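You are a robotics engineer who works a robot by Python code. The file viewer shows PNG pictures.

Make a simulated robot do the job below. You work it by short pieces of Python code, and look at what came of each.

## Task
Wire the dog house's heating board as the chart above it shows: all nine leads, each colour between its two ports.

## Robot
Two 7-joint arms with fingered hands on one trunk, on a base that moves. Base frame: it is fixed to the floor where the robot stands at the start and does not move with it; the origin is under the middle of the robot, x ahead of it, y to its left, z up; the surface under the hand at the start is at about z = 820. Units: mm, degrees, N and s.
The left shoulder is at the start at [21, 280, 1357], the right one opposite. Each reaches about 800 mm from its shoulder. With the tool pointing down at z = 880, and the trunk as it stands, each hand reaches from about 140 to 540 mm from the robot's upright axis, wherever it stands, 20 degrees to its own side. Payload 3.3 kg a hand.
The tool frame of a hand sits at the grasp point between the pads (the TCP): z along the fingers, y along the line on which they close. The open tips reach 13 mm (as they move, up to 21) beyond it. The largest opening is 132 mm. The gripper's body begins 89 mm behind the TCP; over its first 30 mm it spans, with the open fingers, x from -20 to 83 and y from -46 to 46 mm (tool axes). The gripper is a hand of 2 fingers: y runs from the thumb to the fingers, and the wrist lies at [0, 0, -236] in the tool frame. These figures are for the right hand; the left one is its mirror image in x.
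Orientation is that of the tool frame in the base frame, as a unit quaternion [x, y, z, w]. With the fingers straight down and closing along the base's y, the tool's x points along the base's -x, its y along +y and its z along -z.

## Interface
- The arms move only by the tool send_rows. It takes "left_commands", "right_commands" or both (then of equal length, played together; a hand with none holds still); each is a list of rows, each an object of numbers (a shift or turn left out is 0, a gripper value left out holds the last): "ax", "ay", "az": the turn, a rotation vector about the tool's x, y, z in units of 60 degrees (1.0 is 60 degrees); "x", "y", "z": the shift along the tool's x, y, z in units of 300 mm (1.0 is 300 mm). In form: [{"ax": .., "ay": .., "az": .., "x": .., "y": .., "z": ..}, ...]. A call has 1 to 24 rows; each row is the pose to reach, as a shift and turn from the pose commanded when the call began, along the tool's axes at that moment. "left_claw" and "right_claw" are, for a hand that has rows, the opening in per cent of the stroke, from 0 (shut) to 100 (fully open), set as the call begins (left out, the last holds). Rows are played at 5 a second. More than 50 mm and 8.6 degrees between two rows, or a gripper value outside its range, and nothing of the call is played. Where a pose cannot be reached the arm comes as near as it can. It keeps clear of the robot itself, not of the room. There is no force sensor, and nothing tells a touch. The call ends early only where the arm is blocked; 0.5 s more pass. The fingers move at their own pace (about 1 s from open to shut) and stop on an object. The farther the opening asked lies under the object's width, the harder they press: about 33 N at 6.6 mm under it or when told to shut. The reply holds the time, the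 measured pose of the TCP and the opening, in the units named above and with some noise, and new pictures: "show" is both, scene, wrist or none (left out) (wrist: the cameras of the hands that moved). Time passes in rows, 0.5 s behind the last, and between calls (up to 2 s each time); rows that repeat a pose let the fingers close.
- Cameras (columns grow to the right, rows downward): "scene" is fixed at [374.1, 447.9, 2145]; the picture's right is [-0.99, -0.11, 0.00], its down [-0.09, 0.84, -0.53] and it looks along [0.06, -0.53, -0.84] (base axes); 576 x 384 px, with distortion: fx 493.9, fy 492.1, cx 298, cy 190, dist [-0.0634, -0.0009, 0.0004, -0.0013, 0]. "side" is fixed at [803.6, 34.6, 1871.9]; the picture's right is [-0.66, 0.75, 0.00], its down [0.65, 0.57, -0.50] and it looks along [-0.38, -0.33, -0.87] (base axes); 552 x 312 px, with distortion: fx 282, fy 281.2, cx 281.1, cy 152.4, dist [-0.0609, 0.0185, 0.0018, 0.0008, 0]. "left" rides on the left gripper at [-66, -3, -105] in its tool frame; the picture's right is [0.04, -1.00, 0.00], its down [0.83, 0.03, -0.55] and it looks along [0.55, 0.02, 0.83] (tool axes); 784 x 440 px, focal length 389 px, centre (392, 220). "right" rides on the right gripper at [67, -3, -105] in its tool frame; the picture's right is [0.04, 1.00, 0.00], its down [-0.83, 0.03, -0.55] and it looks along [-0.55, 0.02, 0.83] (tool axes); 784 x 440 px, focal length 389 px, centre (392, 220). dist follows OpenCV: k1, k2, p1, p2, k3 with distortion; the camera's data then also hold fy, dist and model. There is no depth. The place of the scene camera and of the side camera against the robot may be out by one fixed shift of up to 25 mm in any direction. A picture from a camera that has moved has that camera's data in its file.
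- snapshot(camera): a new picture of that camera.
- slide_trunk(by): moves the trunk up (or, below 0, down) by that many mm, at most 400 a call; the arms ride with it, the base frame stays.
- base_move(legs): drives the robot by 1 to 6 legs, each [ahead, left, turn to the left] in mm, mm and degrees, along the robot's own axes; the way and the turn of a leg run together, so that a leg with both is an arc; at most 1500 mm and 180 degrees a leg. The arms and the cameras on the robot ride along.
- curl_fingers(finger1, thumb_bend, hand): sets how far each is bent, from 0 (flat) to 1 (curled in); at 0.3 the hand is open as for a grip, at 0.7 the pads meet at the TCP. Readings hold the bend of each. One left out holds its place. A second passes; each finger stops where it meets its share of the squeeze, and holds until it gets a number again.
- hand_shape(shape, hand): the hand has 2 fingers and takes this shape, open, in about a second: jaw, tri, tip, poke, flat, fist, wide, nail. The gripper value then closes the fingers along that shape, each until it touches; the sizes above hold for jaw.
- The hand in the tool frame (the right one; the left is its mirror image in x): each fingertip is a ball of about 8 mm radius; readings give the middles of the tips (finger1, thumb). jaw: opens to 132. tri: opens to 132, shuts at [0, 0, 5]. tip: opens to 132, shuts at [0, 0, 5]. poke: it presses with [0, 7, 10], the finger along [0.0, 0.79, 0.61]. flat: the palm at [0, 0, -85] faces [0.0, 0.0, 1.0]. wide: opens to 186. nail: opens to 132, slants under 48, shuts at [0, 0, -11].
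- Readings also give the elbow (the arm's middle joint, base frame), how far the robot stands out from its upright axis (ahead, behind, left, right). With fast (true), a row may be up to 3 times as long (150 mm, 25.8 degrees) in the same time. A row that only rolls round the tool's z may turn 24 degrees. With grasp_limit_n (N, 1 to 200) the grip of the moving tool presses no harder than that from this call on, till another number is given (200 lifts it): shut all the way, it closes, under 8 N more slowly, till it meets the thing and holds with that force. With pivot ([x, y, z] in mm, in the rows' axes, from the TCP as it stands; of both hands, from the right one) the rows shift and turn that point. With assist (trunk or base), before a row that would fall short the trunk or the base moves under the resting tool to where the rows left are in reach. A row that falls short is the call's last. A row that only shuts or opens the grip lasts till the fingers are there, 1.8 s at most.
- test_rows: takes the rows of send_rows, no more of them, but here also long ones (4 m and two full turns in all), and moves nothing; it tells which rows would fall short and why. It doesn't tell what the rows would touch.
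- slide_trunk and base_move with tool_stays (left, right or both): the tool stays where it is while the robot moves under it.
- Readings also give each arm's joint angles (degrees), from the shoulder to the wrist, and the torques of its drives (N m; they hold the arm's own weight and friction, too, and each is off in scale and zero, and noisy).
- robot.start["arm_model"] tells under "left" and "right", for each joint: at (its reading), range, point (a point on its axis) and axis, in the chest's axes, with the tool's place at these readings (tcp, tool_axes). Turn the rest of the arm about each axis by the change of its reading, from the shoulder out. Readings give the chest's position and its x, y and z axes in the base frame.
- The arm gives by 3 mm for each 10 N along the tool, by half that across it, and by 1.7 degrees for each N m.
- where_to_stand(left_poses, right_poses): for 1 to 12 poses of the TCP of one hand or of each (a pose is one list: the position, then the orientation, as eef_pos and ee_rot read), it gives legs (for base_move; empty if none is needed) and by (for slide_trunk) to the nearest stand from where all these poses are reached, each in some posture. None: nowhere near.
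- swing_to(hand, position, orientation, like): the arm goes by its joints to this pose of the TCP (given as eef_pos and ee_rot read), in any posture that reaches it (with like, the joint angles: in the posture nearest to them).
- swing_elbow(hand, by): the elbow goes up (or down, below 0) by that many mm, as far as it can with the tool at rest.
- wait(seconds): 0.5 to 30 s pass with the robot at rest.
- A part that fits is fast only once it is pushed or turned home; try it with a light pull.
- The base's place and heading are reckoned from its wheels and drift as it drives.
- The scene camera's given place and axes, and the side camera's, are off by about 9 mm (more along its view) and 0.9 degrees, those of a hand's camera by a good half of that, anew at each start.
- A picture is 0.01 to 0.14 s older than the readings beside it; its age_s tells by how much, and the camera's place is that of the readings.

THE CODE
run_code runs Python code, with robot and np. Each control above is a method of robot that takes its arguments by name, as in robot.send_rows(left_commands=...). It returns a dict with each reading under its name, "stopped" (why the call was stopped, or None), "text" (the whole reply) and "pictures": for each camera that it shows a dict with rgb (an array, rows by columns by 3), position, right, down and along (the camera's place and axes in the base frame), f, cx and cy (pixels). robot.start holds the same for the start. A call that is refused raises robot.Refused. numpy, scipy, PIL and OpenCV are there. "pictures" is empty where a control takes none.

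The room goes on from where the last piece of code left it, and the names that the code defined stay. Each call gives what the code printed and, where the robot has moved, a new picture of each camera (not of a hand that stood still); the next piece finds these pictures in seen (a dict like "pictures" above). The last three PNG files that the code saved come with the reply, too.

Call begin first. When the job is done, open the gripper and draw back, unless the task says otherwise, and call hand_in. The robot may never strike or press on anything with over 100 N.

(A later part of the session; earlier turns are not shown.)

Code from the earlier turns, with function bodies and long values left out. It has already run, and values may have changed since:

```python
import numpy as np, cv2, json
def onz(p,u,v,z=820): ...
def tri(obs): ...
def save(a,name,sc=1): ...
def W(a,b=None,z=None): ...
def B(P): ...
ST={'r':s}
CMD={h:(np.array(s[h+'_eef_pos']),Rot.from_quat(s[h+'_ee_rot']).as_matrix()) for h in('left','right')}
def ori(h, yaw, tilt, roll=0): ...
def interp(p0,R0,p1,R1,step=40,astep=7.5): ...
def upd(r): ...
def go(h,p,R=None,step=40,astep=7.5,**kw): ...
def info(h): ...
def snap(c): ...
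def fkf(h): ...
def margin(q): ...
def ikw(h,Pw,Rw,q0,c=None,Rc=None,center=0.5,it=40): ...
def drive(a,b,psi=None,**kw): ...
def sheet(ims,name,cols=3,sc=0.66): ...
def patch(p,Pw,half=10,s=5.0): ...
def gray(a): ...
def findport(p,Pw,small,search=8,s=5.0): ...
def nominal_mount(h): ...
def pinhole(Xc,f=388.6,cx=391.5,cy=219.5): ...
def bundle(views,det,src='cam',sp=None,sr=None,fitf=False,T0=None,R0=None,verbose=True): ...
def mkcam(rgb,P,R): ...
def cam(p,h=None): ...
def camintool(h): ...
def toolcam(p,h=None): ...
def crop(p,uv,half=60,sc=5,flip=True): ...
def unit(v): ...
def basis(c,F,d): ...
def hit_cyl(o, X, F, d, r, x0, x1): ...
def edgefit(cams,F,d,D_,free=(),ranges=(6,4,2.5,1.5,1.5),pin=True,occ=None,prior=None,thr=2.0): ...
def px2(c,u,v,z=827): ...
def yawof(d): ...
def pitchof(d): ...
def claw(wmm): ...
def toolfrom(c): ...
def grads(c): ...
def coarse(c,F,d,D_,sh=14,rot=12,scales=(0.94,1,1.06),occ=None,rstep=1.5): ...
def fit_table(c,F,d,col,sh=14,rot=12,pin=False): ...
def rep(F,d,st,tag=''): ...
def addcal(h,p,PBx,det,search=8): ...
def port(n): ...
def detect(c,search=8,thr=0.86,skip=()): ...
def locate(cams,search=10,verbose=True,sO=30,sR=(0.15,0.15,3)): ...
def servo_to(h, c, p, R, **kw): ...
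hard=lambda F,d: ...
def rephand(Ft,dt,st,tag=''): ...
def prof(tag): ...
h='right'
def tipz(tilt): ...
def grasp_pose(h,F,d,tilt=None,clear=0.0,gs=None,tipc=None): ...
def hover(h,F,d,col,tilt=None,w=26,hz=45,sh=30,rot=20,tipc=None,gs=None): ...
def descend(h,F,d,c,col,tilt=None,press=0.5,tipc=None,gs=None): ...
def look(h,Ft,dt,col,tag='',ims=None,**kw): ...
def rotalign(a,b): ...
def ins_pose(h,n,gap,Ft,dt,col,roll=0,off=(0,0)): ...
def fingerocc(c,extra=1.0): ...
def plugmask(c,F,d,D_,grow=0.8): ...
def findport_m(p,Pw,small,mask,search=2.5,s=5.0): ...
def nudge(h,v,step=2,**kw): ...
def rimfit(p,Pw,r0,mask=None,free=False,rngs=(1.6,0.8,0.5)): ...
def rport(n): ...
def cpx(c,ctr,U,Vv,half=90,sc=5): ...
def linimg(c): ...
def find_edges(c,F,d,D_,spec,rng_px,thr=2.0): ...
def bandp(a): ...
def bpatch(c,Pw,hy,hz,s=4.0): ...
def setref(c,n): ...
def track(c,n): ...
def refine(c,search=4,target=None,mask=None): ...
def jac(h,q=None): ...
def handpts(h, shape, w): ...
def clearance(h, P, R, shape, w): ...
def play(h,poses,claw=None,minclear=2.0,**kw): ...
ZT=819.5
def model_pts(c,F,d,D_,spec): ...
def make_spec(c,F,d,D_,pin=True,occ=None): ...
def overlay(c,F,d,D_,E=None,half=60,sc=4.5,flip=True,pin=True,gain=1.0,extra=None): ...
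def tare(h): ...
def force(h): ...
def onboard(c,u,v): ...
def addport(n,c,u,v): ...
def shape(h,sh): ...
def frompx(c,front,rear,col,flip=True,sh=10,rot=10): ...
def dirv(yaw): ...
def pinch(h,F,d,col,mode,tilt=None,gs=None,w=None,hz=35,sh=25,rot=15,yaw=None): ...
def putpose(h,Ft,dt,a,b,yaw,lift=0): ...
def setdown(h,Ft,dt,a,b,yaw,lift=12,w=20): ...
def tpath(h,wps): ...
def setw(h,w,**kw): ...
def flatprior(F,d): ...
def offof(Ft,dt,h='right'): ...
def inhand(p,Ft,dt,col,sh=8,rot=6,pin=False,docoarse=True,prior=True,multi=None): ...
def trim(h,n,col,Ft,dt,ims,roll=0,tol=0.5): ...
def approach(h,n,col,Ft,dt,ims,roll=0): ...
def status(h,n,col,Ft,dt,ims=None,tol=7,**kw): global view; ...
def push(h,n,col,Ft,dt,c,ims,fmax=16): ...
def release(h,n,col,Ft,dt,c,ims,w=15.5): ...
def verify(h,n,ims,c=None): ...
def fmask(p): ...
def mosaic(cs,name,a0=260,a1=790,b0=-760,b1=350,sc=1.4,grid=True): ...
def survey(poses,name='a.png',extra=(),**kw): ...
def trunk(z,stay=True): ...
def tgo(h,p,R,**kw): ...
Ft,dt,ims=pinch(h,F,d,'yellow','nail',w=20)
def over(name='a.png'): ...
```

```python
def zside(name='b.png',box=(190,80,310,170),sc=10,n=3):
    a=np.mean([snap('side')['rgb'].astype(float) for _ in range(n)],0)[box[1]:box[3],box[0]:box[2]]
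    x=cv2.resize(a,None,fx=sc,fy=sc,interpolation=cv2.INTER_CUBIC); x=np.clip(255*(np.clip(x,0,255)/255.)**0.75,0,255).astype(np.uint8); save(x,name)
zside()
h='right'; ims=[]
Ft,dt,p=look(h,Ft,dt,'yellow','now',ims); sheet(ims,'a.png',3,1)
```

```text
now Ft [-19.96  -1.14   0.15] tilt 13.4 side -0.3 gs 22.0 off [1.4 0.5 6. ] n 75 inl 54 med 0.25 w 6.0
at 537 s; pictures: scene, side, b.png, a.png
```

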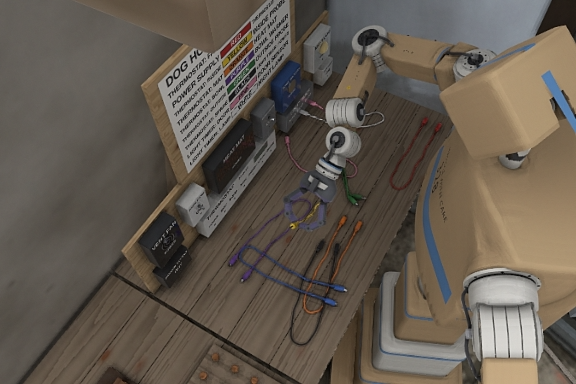

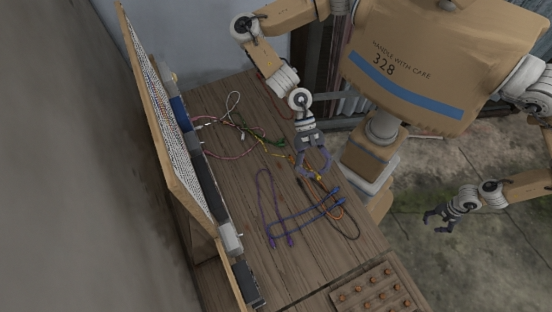

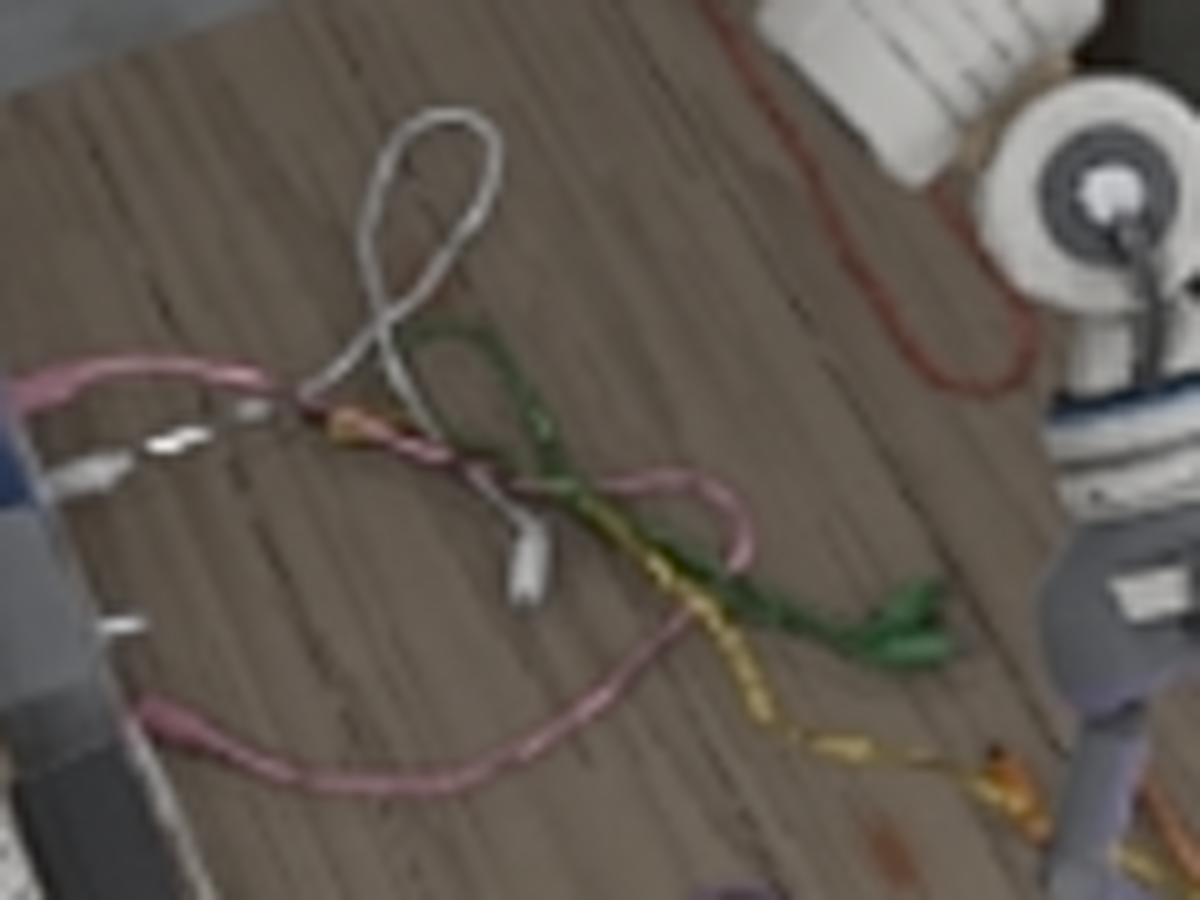

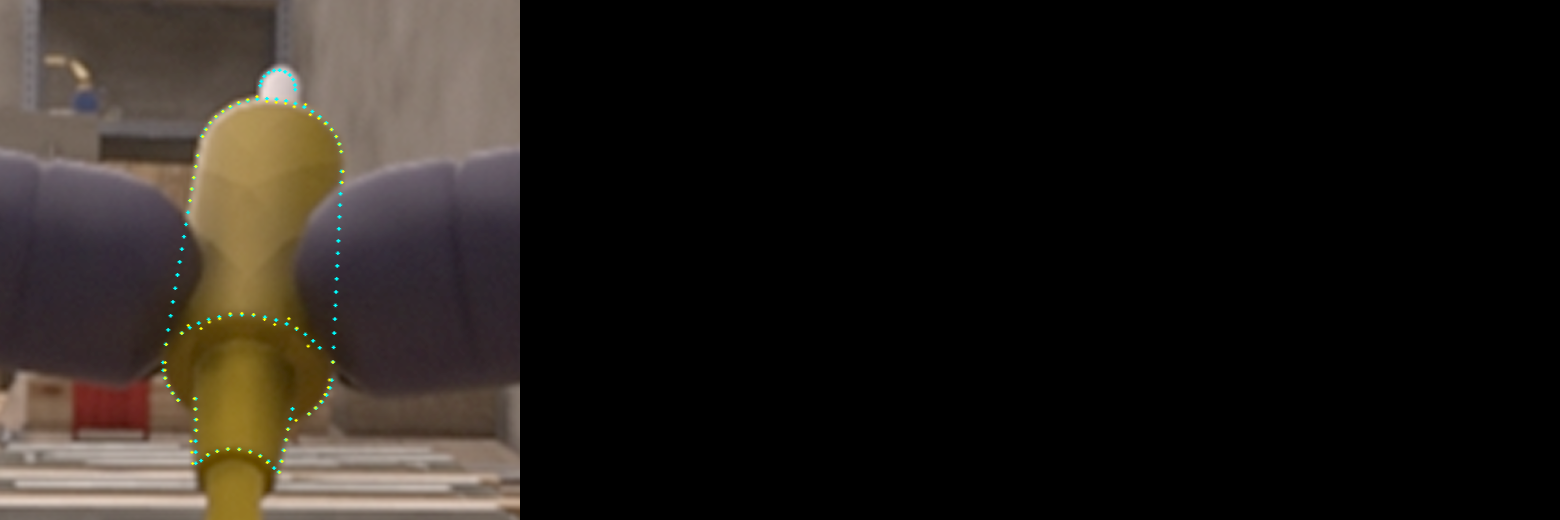

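```python
h='right'
go(h,W(470,60,1080),ori(h,85,36),step=15,astep=4); tare(h)
drive(20,60)
info(h); print(force(h).round(1))
zside(box=(190,80,350,200),sc=7.5); 
ims=[]; Ft,dt,p=look(h,Ft,dt,'yellow','now',ims)
```

```text
base [24. 64.] 22.8 [446.0, 311.0, 575.0, 452.0]
right abz [ 404.   179.6 1079.1] cmd [ 404.   179.6 1079.1] w 5.8 q [76.8, 29.0, -95.2, 110.0, -45.8, -22.7, 6.0] elbow [ 440. -194. 1357.] t 540.8
[ 0.6 -0.1 -0.5]
now Ft [-19.98  -1.4   -0.88] tilt 10.8 side -0.9 gs 21.5 off [1.1 0.4 6. ] n 74 inl 46 med 0.26 w 5.8
at 542 s; pictures: scene, right, left, side, b.png
```

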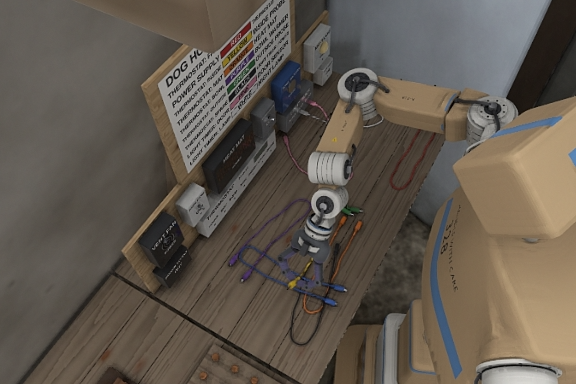

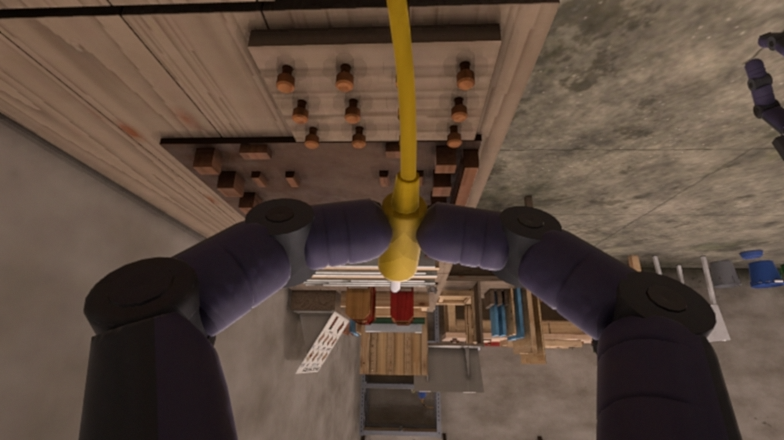

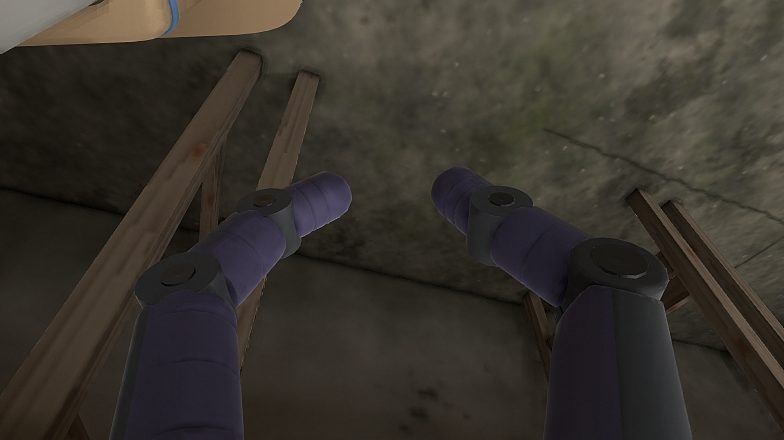

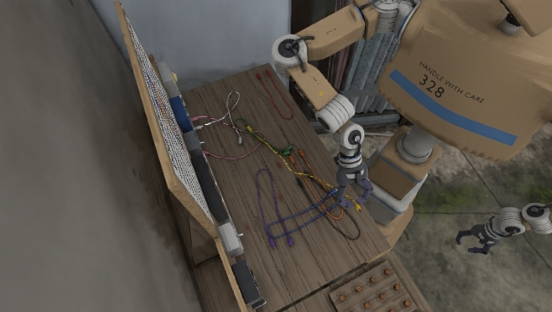

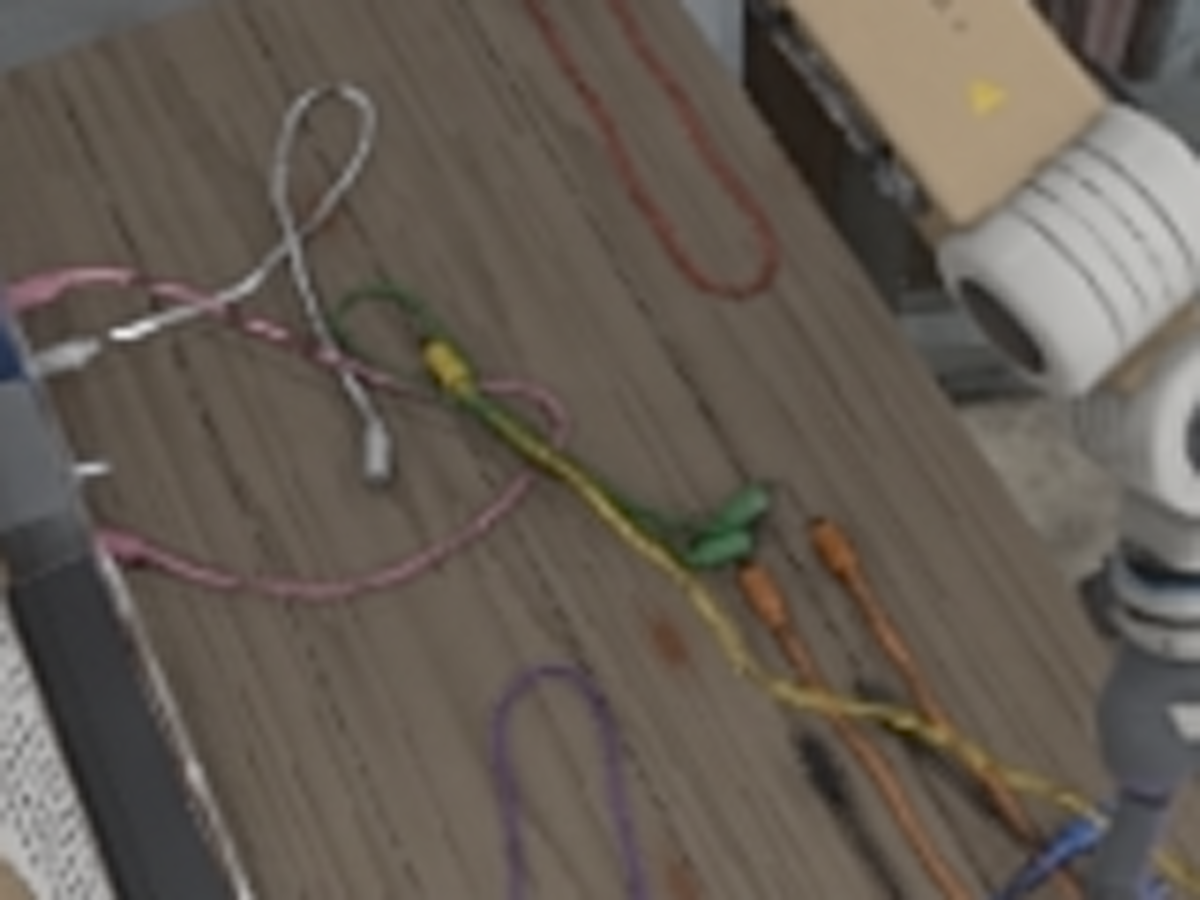

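```python
for (a,b,z,y,t) in [(520,260,1150,90,55),(520,320,1200,90,65),(520,340,1260,90,75),(520,400,1250,90,75),(500,400,1200,80,70),(500,350,1100,80,55)]:
    print((a,b,z,y,t),tpath(h,[(W(a,b,z),ori(h,y,t))]))
```

```text
(520, 260, 1150, 90, 55) every row is in reach
(520, 320, 1200, 90, 65) every row is in reach
(520, 340, 1260, 90, 75) every row is in reach
(520, 400, 1250, 90, 75) every row is in reach
(500, 400, 1200, 80, 70) every row is in reach
(500, 350, 1100, 80, 55) every row is in reach
at 542 s; pictures: scene, side
```

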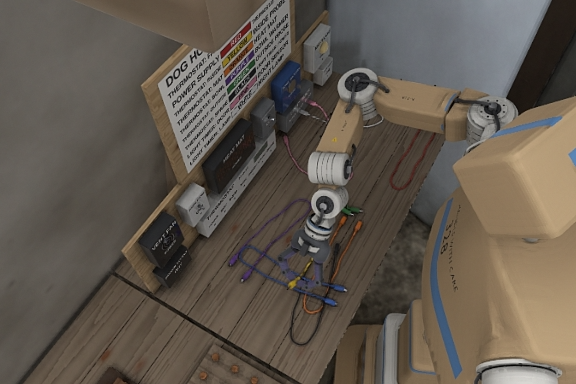

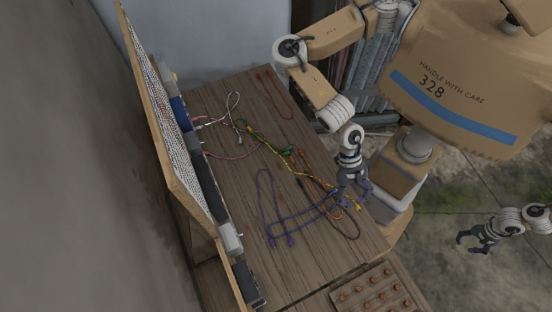

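```python
go(h,W(540,250,1120),ori(h,90,45),step=15,astep=4)
go(h,W(540,340,1170),ori(h,90,52),step=15,astep=4)
info(h)
zside(box=(190,80,350,240),sc=6)
```

```text
right abz [ 539.2  339.9 1170.2] cmd [ 540.  340. 1170.] w 5.8 q [82.8, 4.8, -90.0, 49.9, -35.9, 13.9, -18.4] elbow [ 422.  -74. 1384.] t 546.8
at 547 s; pictures: scene, right, side, b.png
```

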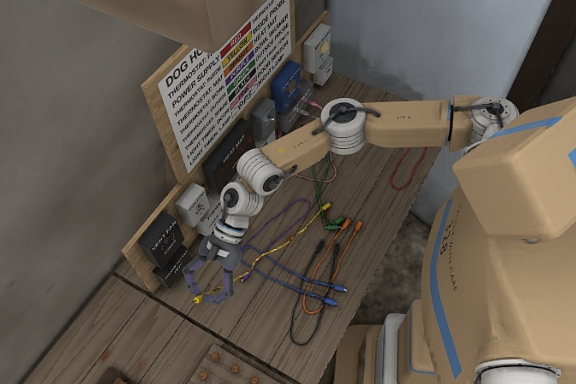

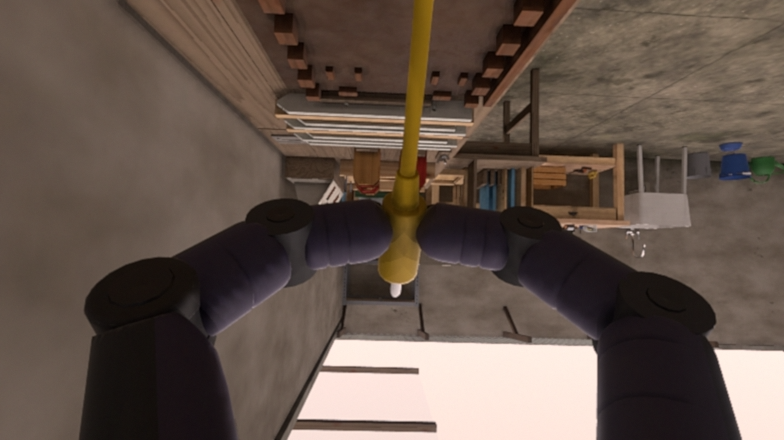

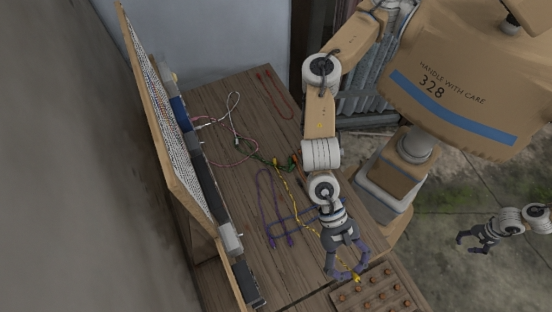

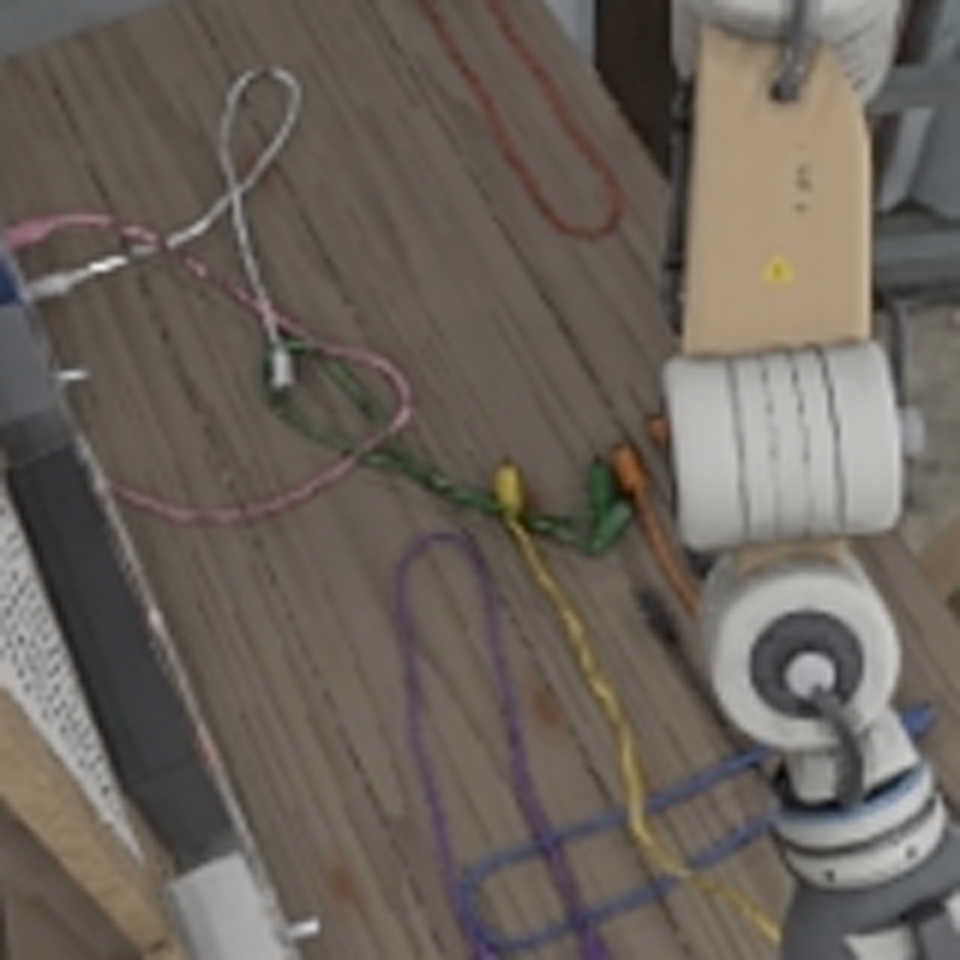

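```python
print(tpath(h,[(W(530,400,1240),ori(h,90,62))]))
go(h,W(530,400,1240),ori(h,90,62),step=12,astep=4)
info(h)
zside(box=(190,80,350,240),sc=6)
```

```text
every row is in reach
right abz [ 530.1  397.6 1241.1] cmd [ 530.  400. 1240.] w 5.8 q [85.0, -2.1, -85.8, 42.1, -31.1, 17.1, -17.4] elbow [ 406.  -40. 1397.] t 549.4
at 550 s; pictures: scene, right, side, b.png
```

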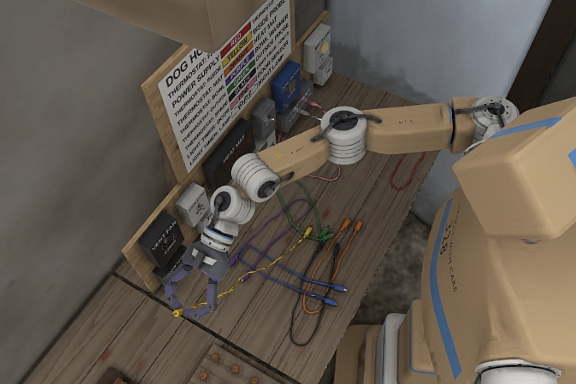

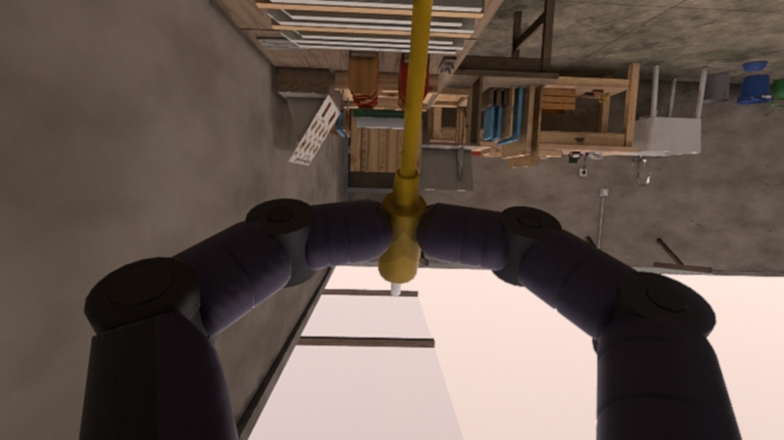

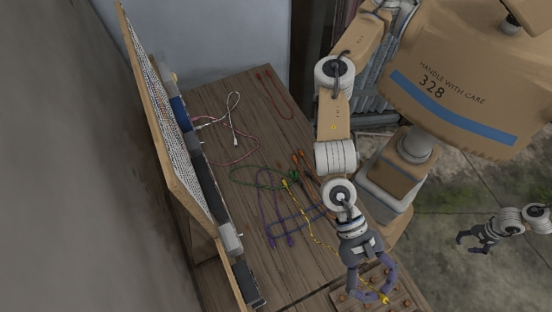

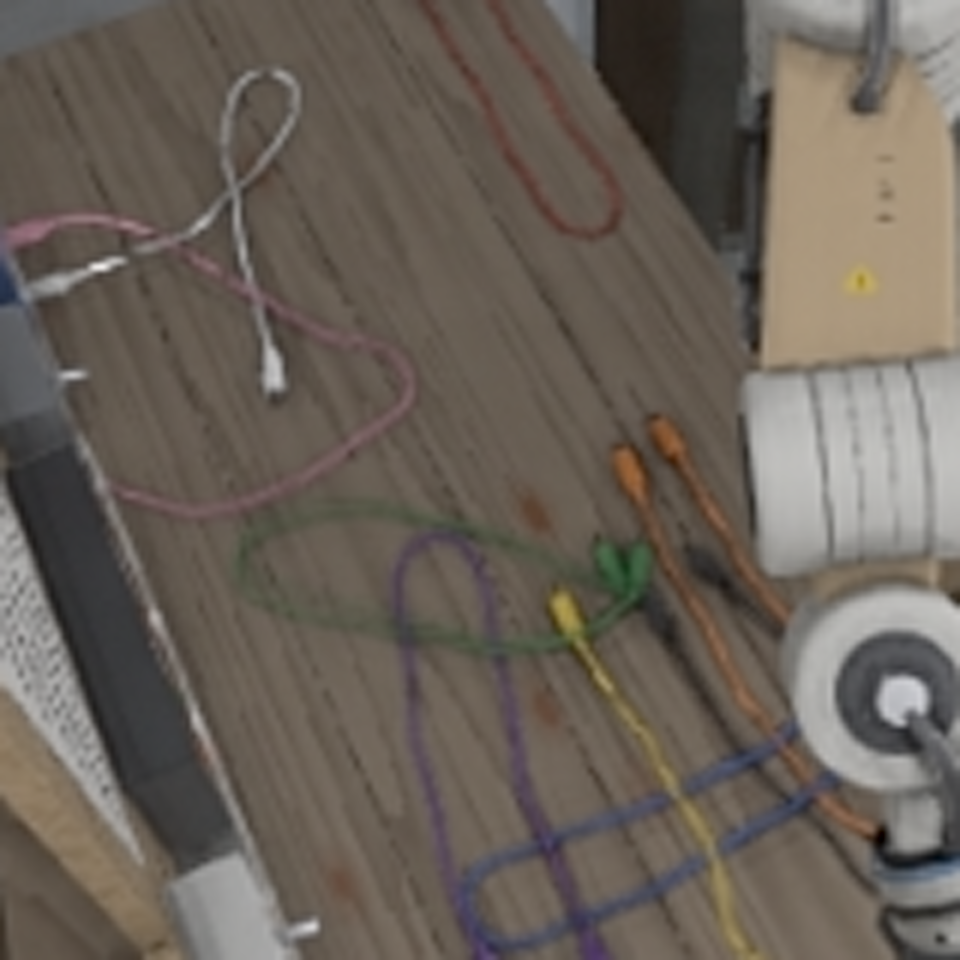

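```python
wps=[(W(510,250,1350),ori(h,85,72)),(W(500,120,1450),ori(h,80,85)),(W(500,60,1540),ori(h,75,95))]
print(tpath(h,wps))
for P,R in wps[:2]: go(h,P,R,step=20,astep=4)
info(h); over('a.png')
```

```text
every row is in reach
right abz [ 501.3  118.3 1450.5] cmd [ 500.  120. 1450.] w 5.6 q [81.4, 64.2, -61.3, 122.9, -24.3, 1.4, 7.8] elbow [ 388. -364. 1407.] t 555.5
at 556 s; pictures: scene, right, side, a.png
```

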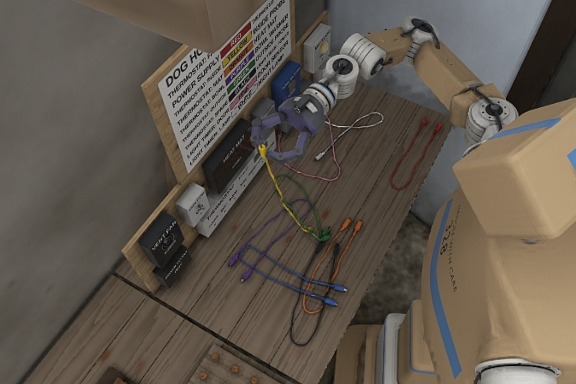

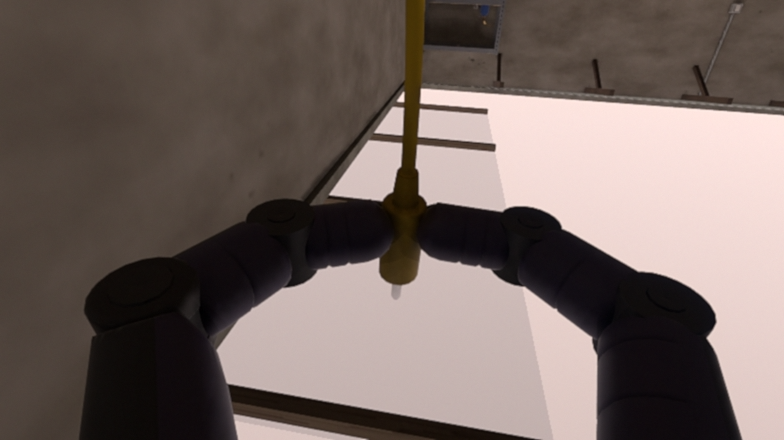

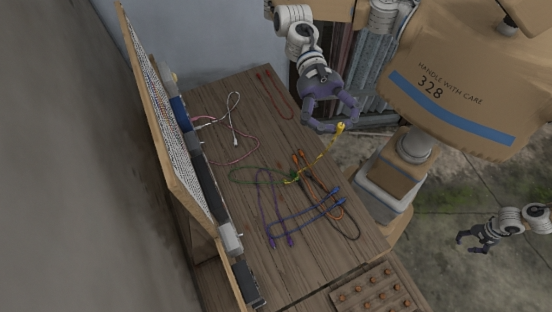

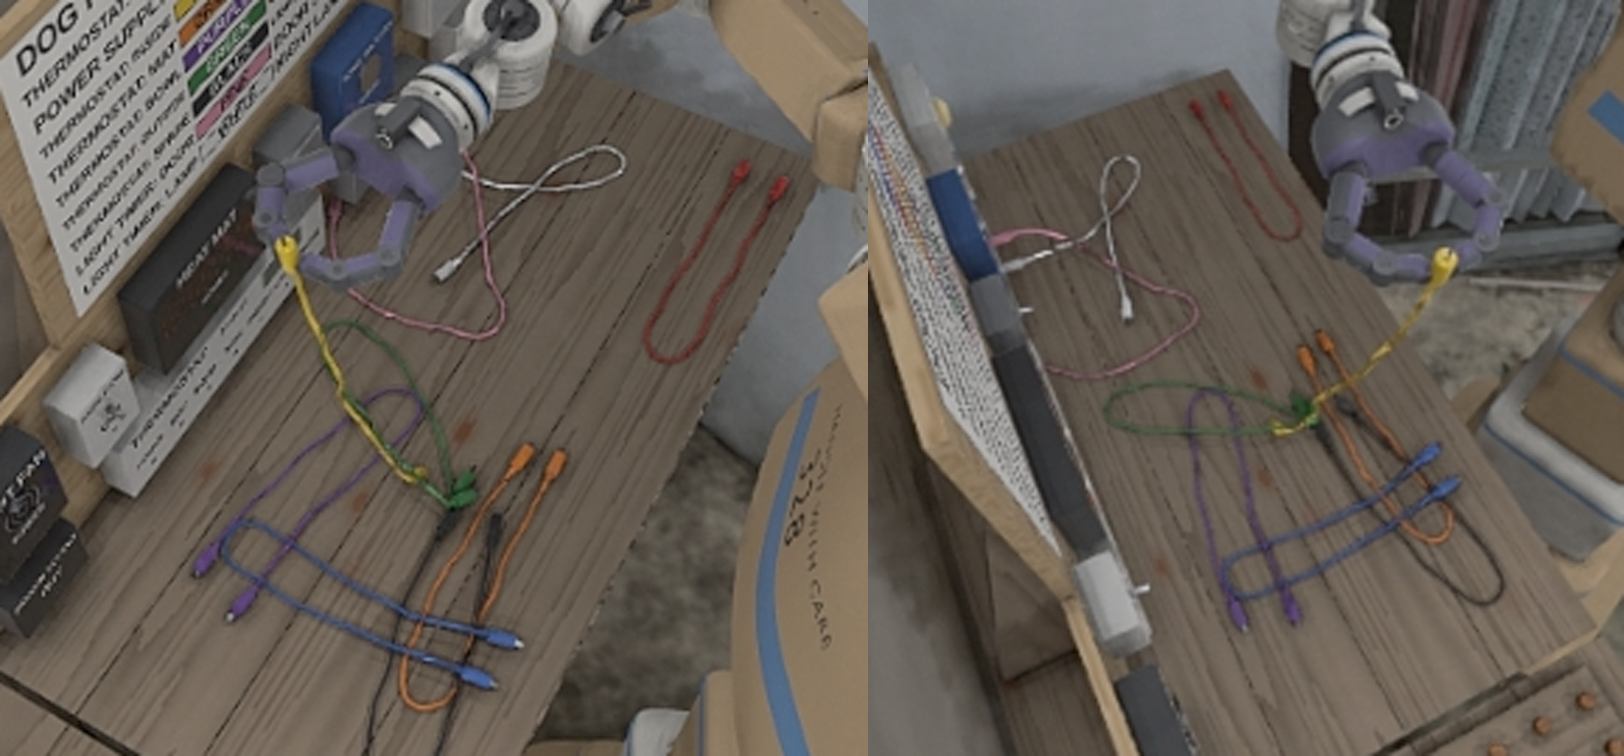

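```python
wps=[(W(500,40,1530),ori(h,75,92)),(W(500,10,1600),ori(h,75,97))]
print(tpath(h,wps))
for P,R in wps: go(h,P,R,step=15,astep=4)
upd(robot.wait(seconds=1.5))
info(h); over('a.png')
```

```text
every row is in reach
right abz [ 501.2    8.5 1600. ] cmd [ 500.   10. 1600.] w 5.6 q [89.3, 78.9, -47.3, 121.0, -24.9, 13.2, 22.4] elbow [ 334. -420. 1434.] t 561.5
at 562 s; pictures: scene, right, side, a.png
```

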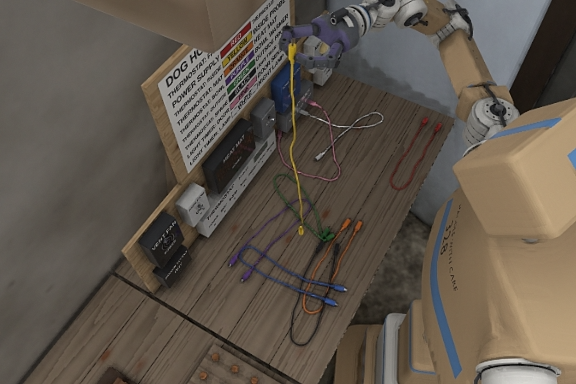

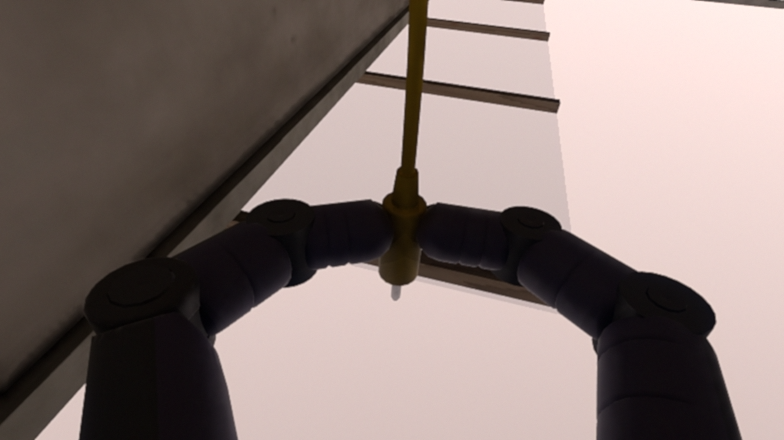

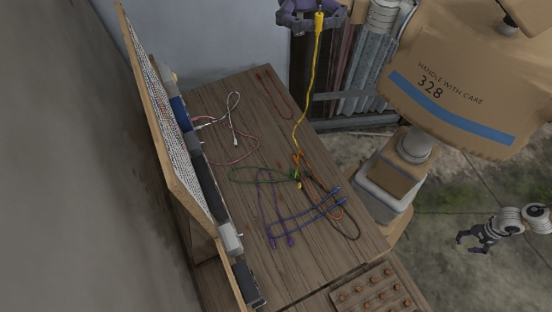

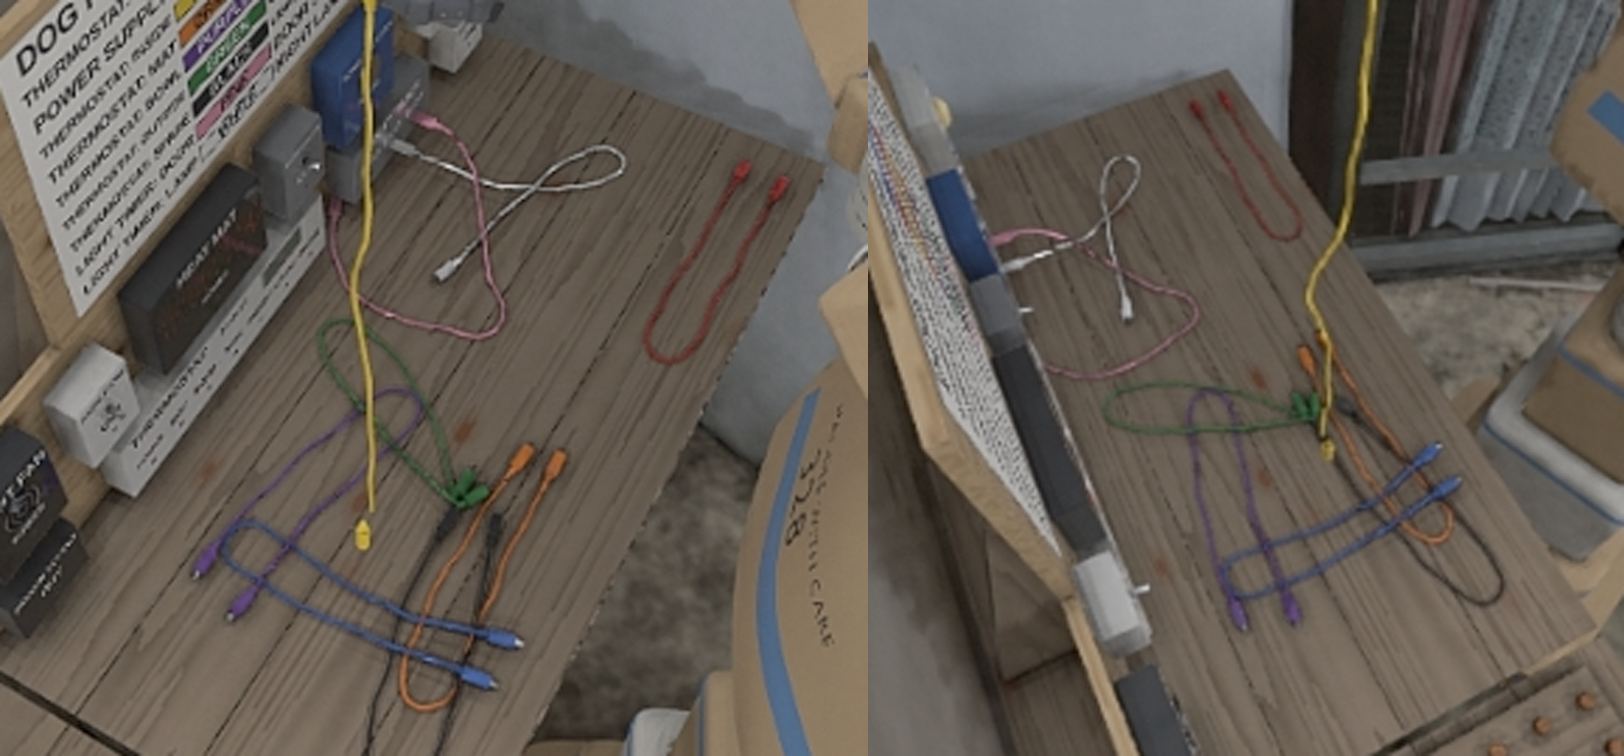

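```python
sc_,sd_=snap('scene'),snap('side')
X=tri([(sc_,301,233),(sd_,299,188)]); print(X, B(X[0] if isinstance(X,tuple) else X))
def polypath(pts,n=200):
    from scipy.interpolate import splprep,splev
    pts=np.array(pts,float); tck,u=splprep(pts.T,s=0,k=min(3,len(pts)-1)); Q=np.array(splev(np.linspace(0,1,n),tck)).T
    s=np.r_[0,np.cumsum(np.linalg.norm(np.diff(Q,axis=0),axis=1))]; return Q,s
Q,s=polypath([(400,-570),(400,-450),(400,-330),(408,-285),(440,-262),(470,-285),(476,-330),(474,-450),(472,-570)]); print(s[-1])
def laywps(h,Q,s,yaws,tin,L=730,lead=50,ds=60):
    wps=[]
    for x in list(np.arange(0,s[-1]-60,ds)):
        r=s[-1]-x; k=np.searchsorted(s,min(x+lead*min(1,x/60),s[-1])); up_=np.interp(r,[40,120,350],[8,30,70])
        z=ZT+np.interp(r,[40,150,s[-1]],[25,95,L-8]); yw=np.interp(x/s[-1],np.linspace(0,1,len(yaws)),yaws)
        wps.append((W(Q[k,0],Q[k,1],z),ori(h,yw,tin+up_)))
    return wps
wps=laywps(h,Q,s,[-30,-40,-60,-80,-90],11)
for P,R in wps: print(B(P).round(0),B(P-236*R[:,2]).round(0))
pre=[(W(480,-150,1600),ori(h,40,92)),(W(450,-380,1600),ori(h,0,88)),(W(400,-570,1600),ori(h,-30,85))]
print(tpath(h,pre+wps))
```

```text
(array([ 439.23571596, -196.21061836,  879.878374  ]), [7.3, 7.3]) [480.98420468  -8.98975953 879.878374  ]
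652.8880486271256
[ 400. -570. 1542.] [ 198. -453. 1578.]
[ 400. -459. 1467.] [ 206. -330. 1504.]
[ 400. -398. 1392.] [ 215. -256. 1429.]
[ 400. -339. 1317.] [ 227. -183. 1354.]
[ 410. -281. 1242.] [ 259. -104. 1279.]
[ 461. -273. 1167.] [ 333.  -78. 1204.]
[ 476. -329. 1093.] [ 379. -128. 1169.]
[ 475. -388. 1018.] [ 409. -193. 1134.]
[ 474. -449.  943.] [ 439. -272. 1094.]
[ 474. -508.  891.] [ 456. -360. 1074.]
right hand would fall short: row 5, 6, 7, 8, 9, 10, 11, 12, 13 (row 5: joint 2, 4 at its end (1 is at the shoulder); short by 56.0 mm and 1.0 degrees; another posture of the arm reaches the last pose; with assist the robot looks for a place from which the rows are in reach)
at 565 s; pictures: scene, side
```

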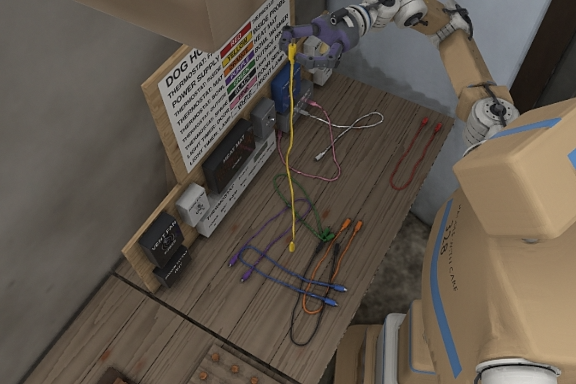

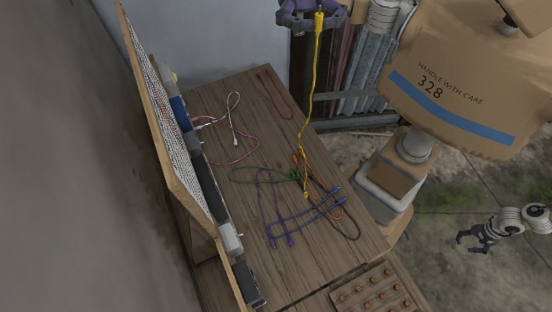

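```python
def wallgap(P): 
    b=B(P) if P is not None else None; return (b[1]+714+0.262*(b[0]-128))*0.967
def chk(h,wps):
    q=np.array(ST['r'][h+'_joint angles']); p0,R0=CMD[h]; out=[]
    for P,R in wps:
        for p,r in interp(p0,R0,P,R,40,7.5): q,e,pts=ikw(h,p,r,q,center=0.05,it=15)
        p0,R0=P,R; print(B(P).round(0),'e %.1f m %d'%(e,margin(q)),q.round(0),'elbow',pts[3].round(0),'wall %d %d'%(wallgap(W(pts[3])),wallgap(P-236*R[:,2])))
    print(tpath(h,wps))
pl=[(440,-150,1600,65,92),(400,-280,1600,60,88),(400,-290,1560,60,85),(400,-380,1470,55,80),(410,-450,1350,50,70),(440,-470,1200,55,55),(470,-430,1050,70,40),(475,-360,930,85,25),(475,-290,860,90,12)]
wps=[(W(a,b,z),ori(h,y,t)) for a,b,z,y,t in pl]; chk(h,wps)
```

```text
[ 440. -150. 1600.] e 0.0 m 20 [ 94. 115. -45. 124. -21.  38.  32.] elbow [ 161. -477. 1430.] wall 237 392
[ 400. -280. 1600.] e 0.0 m 17 [ 92. 129. -41. 106. -31.  64.  22.] elbow [  88. -470. 1432.] wall 225 261
[ 400. -290. 1560.] e 0.0 m 14 [ 94. 132. -47. 107. -34.  67.  14.] elbow [  74. -467. 1425.] wall 225 252
[ 400. -380. 1470.] e 0.0 m 6 [ 84. 140. -63.  95. -38.  77. -14.] elbow [  43. -454. 1452.] wall 229 174
[ 410. -450. 1350.] e 0.0 m 10 [ 73. 137. -83.  83. -36.  78. -36.] elbow [  68. -459. 1477.] wall 231 126
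[ 440. -470. 1200.] e 0.0 m 27 [  67.  119. -100.   70.  -30.   72.  -50.] elbow [ 155. -475. 1459.] wall 238 133
[ 470. -430. 1050.] e 0.0 m 31 [  65.   96. -115.   63.  -20.   60.  -55.] elbow [ 255. -459. 1409.] wall 278 210
[ 475. -360.  930.] e 0.0 m 39 [  53.   79. -108.   65.  -25.   36.  -63.] elbow [ 317. -420. 1360.] wall 331 331
[ 475. -290.  860.] e 0.0 m 44 [  49.   66. -103.   70.  -32.   10.  -60.] elbow [ 349. -378. 1318.] wall 380 450
every row is in reach
at 567 s; pictures: scene, side
```

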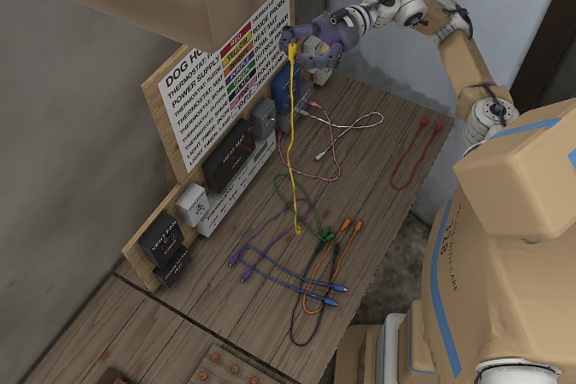

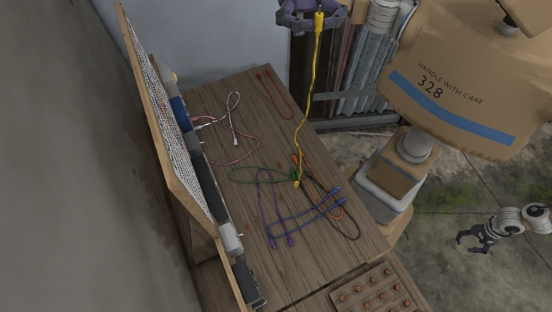

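```python
go(h,*wps[0],step=12,astep=3); go(h,W(415,-280,1600),wps[1][1],step=12,astep=3); upd(robot.wait(seconds=3))
go(h,W(415,-285,1560),wps[2][1],step=8,astep=3); go(h,W(412,-330,1520),ori(h,57,82),step=10,astep=3)
info(h); over('a.png')
```

```text
right abz [ 414.  -331.1 1520.1] cmd [ 412. -330. 1520.] w 5.5 q [87.5, 136.5, -53.5, 103.1, -30.9, 70.2, 5.9] elbow [  60. -466. 1437.] t 583.4
at 584 s; pictures: scene, right, side, a.png
```

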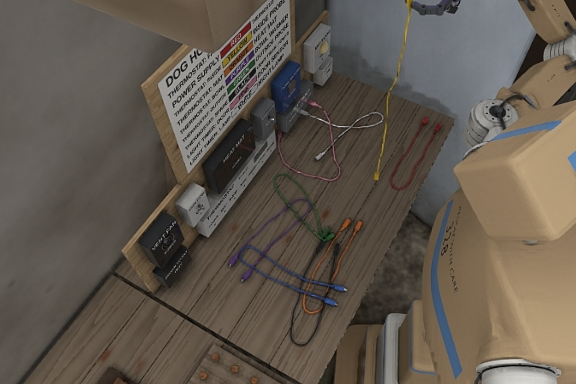

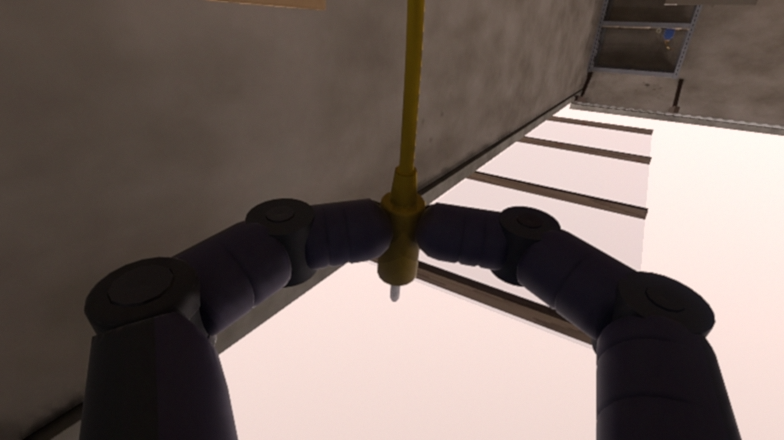

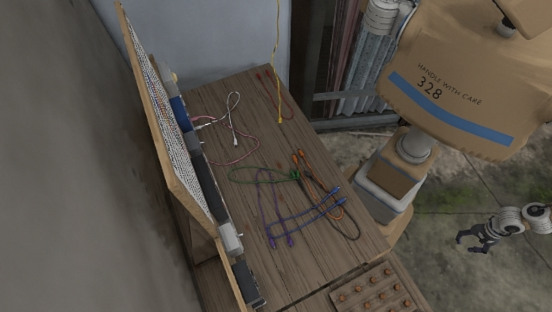

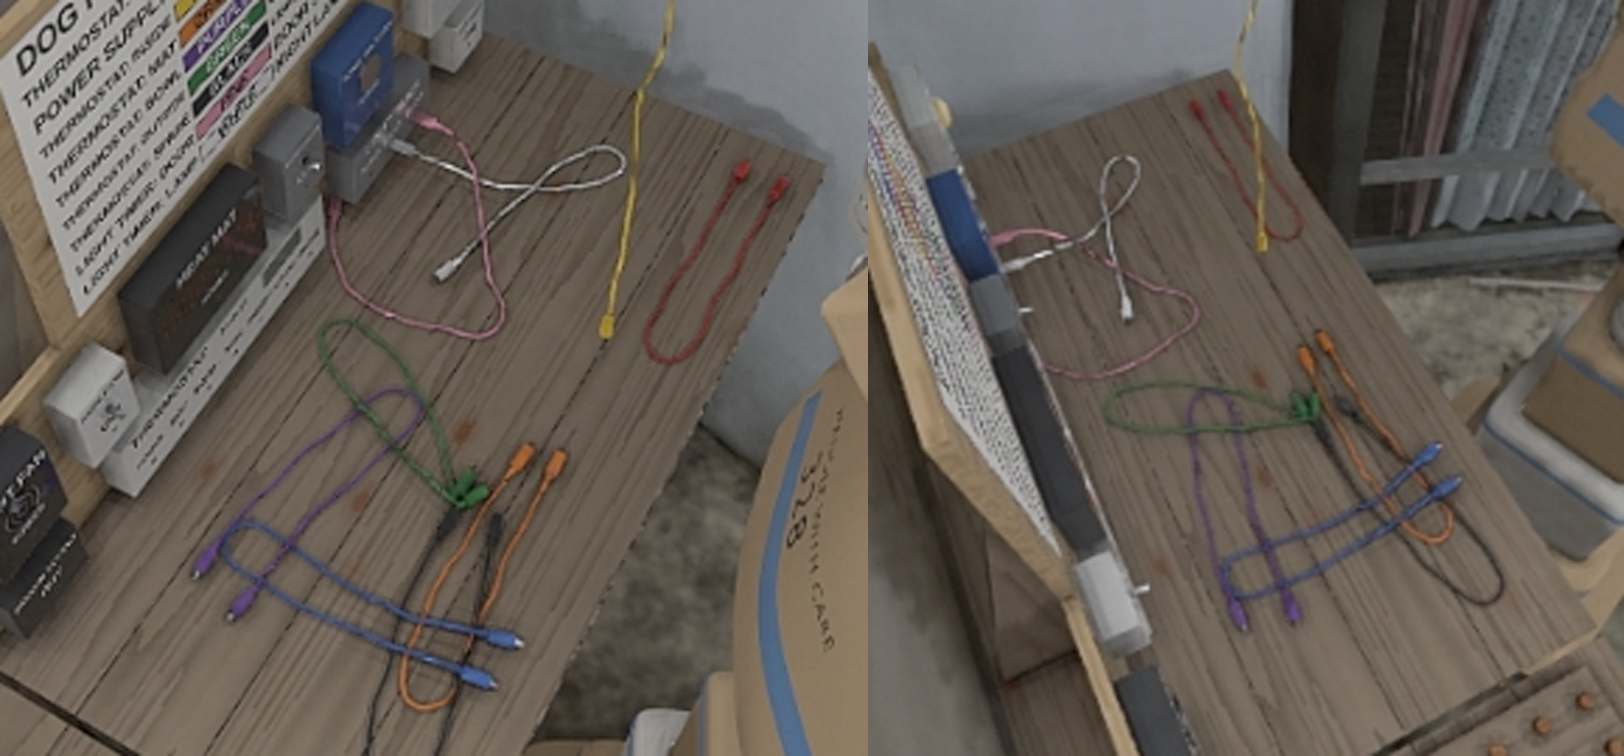

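```python
print(B(onz(snap('scene'),376,179,826)).round(0))
for a,b,z,y,t in [(425,-400,1460,55,78),(435,-470,1350,52,68),(455,-480,1200,58,55)]: go(h,W(a,b,z),ori(h,y,t),step=14,astep=3)
info(h); over('a.png')
```

```text
[ 377. -329.  826.]
right abz [ 457.7 -482.1 1198.1] cmd [ 455. -480. 1200.] w 5.3 q [59.5, 115.6, -100.4, 65.4, -12.6, 77.5, -37.9] elbow [ 181. -479. 1456.] t 591.9
at 592 s; pictures: scene, right, side, a.png
```

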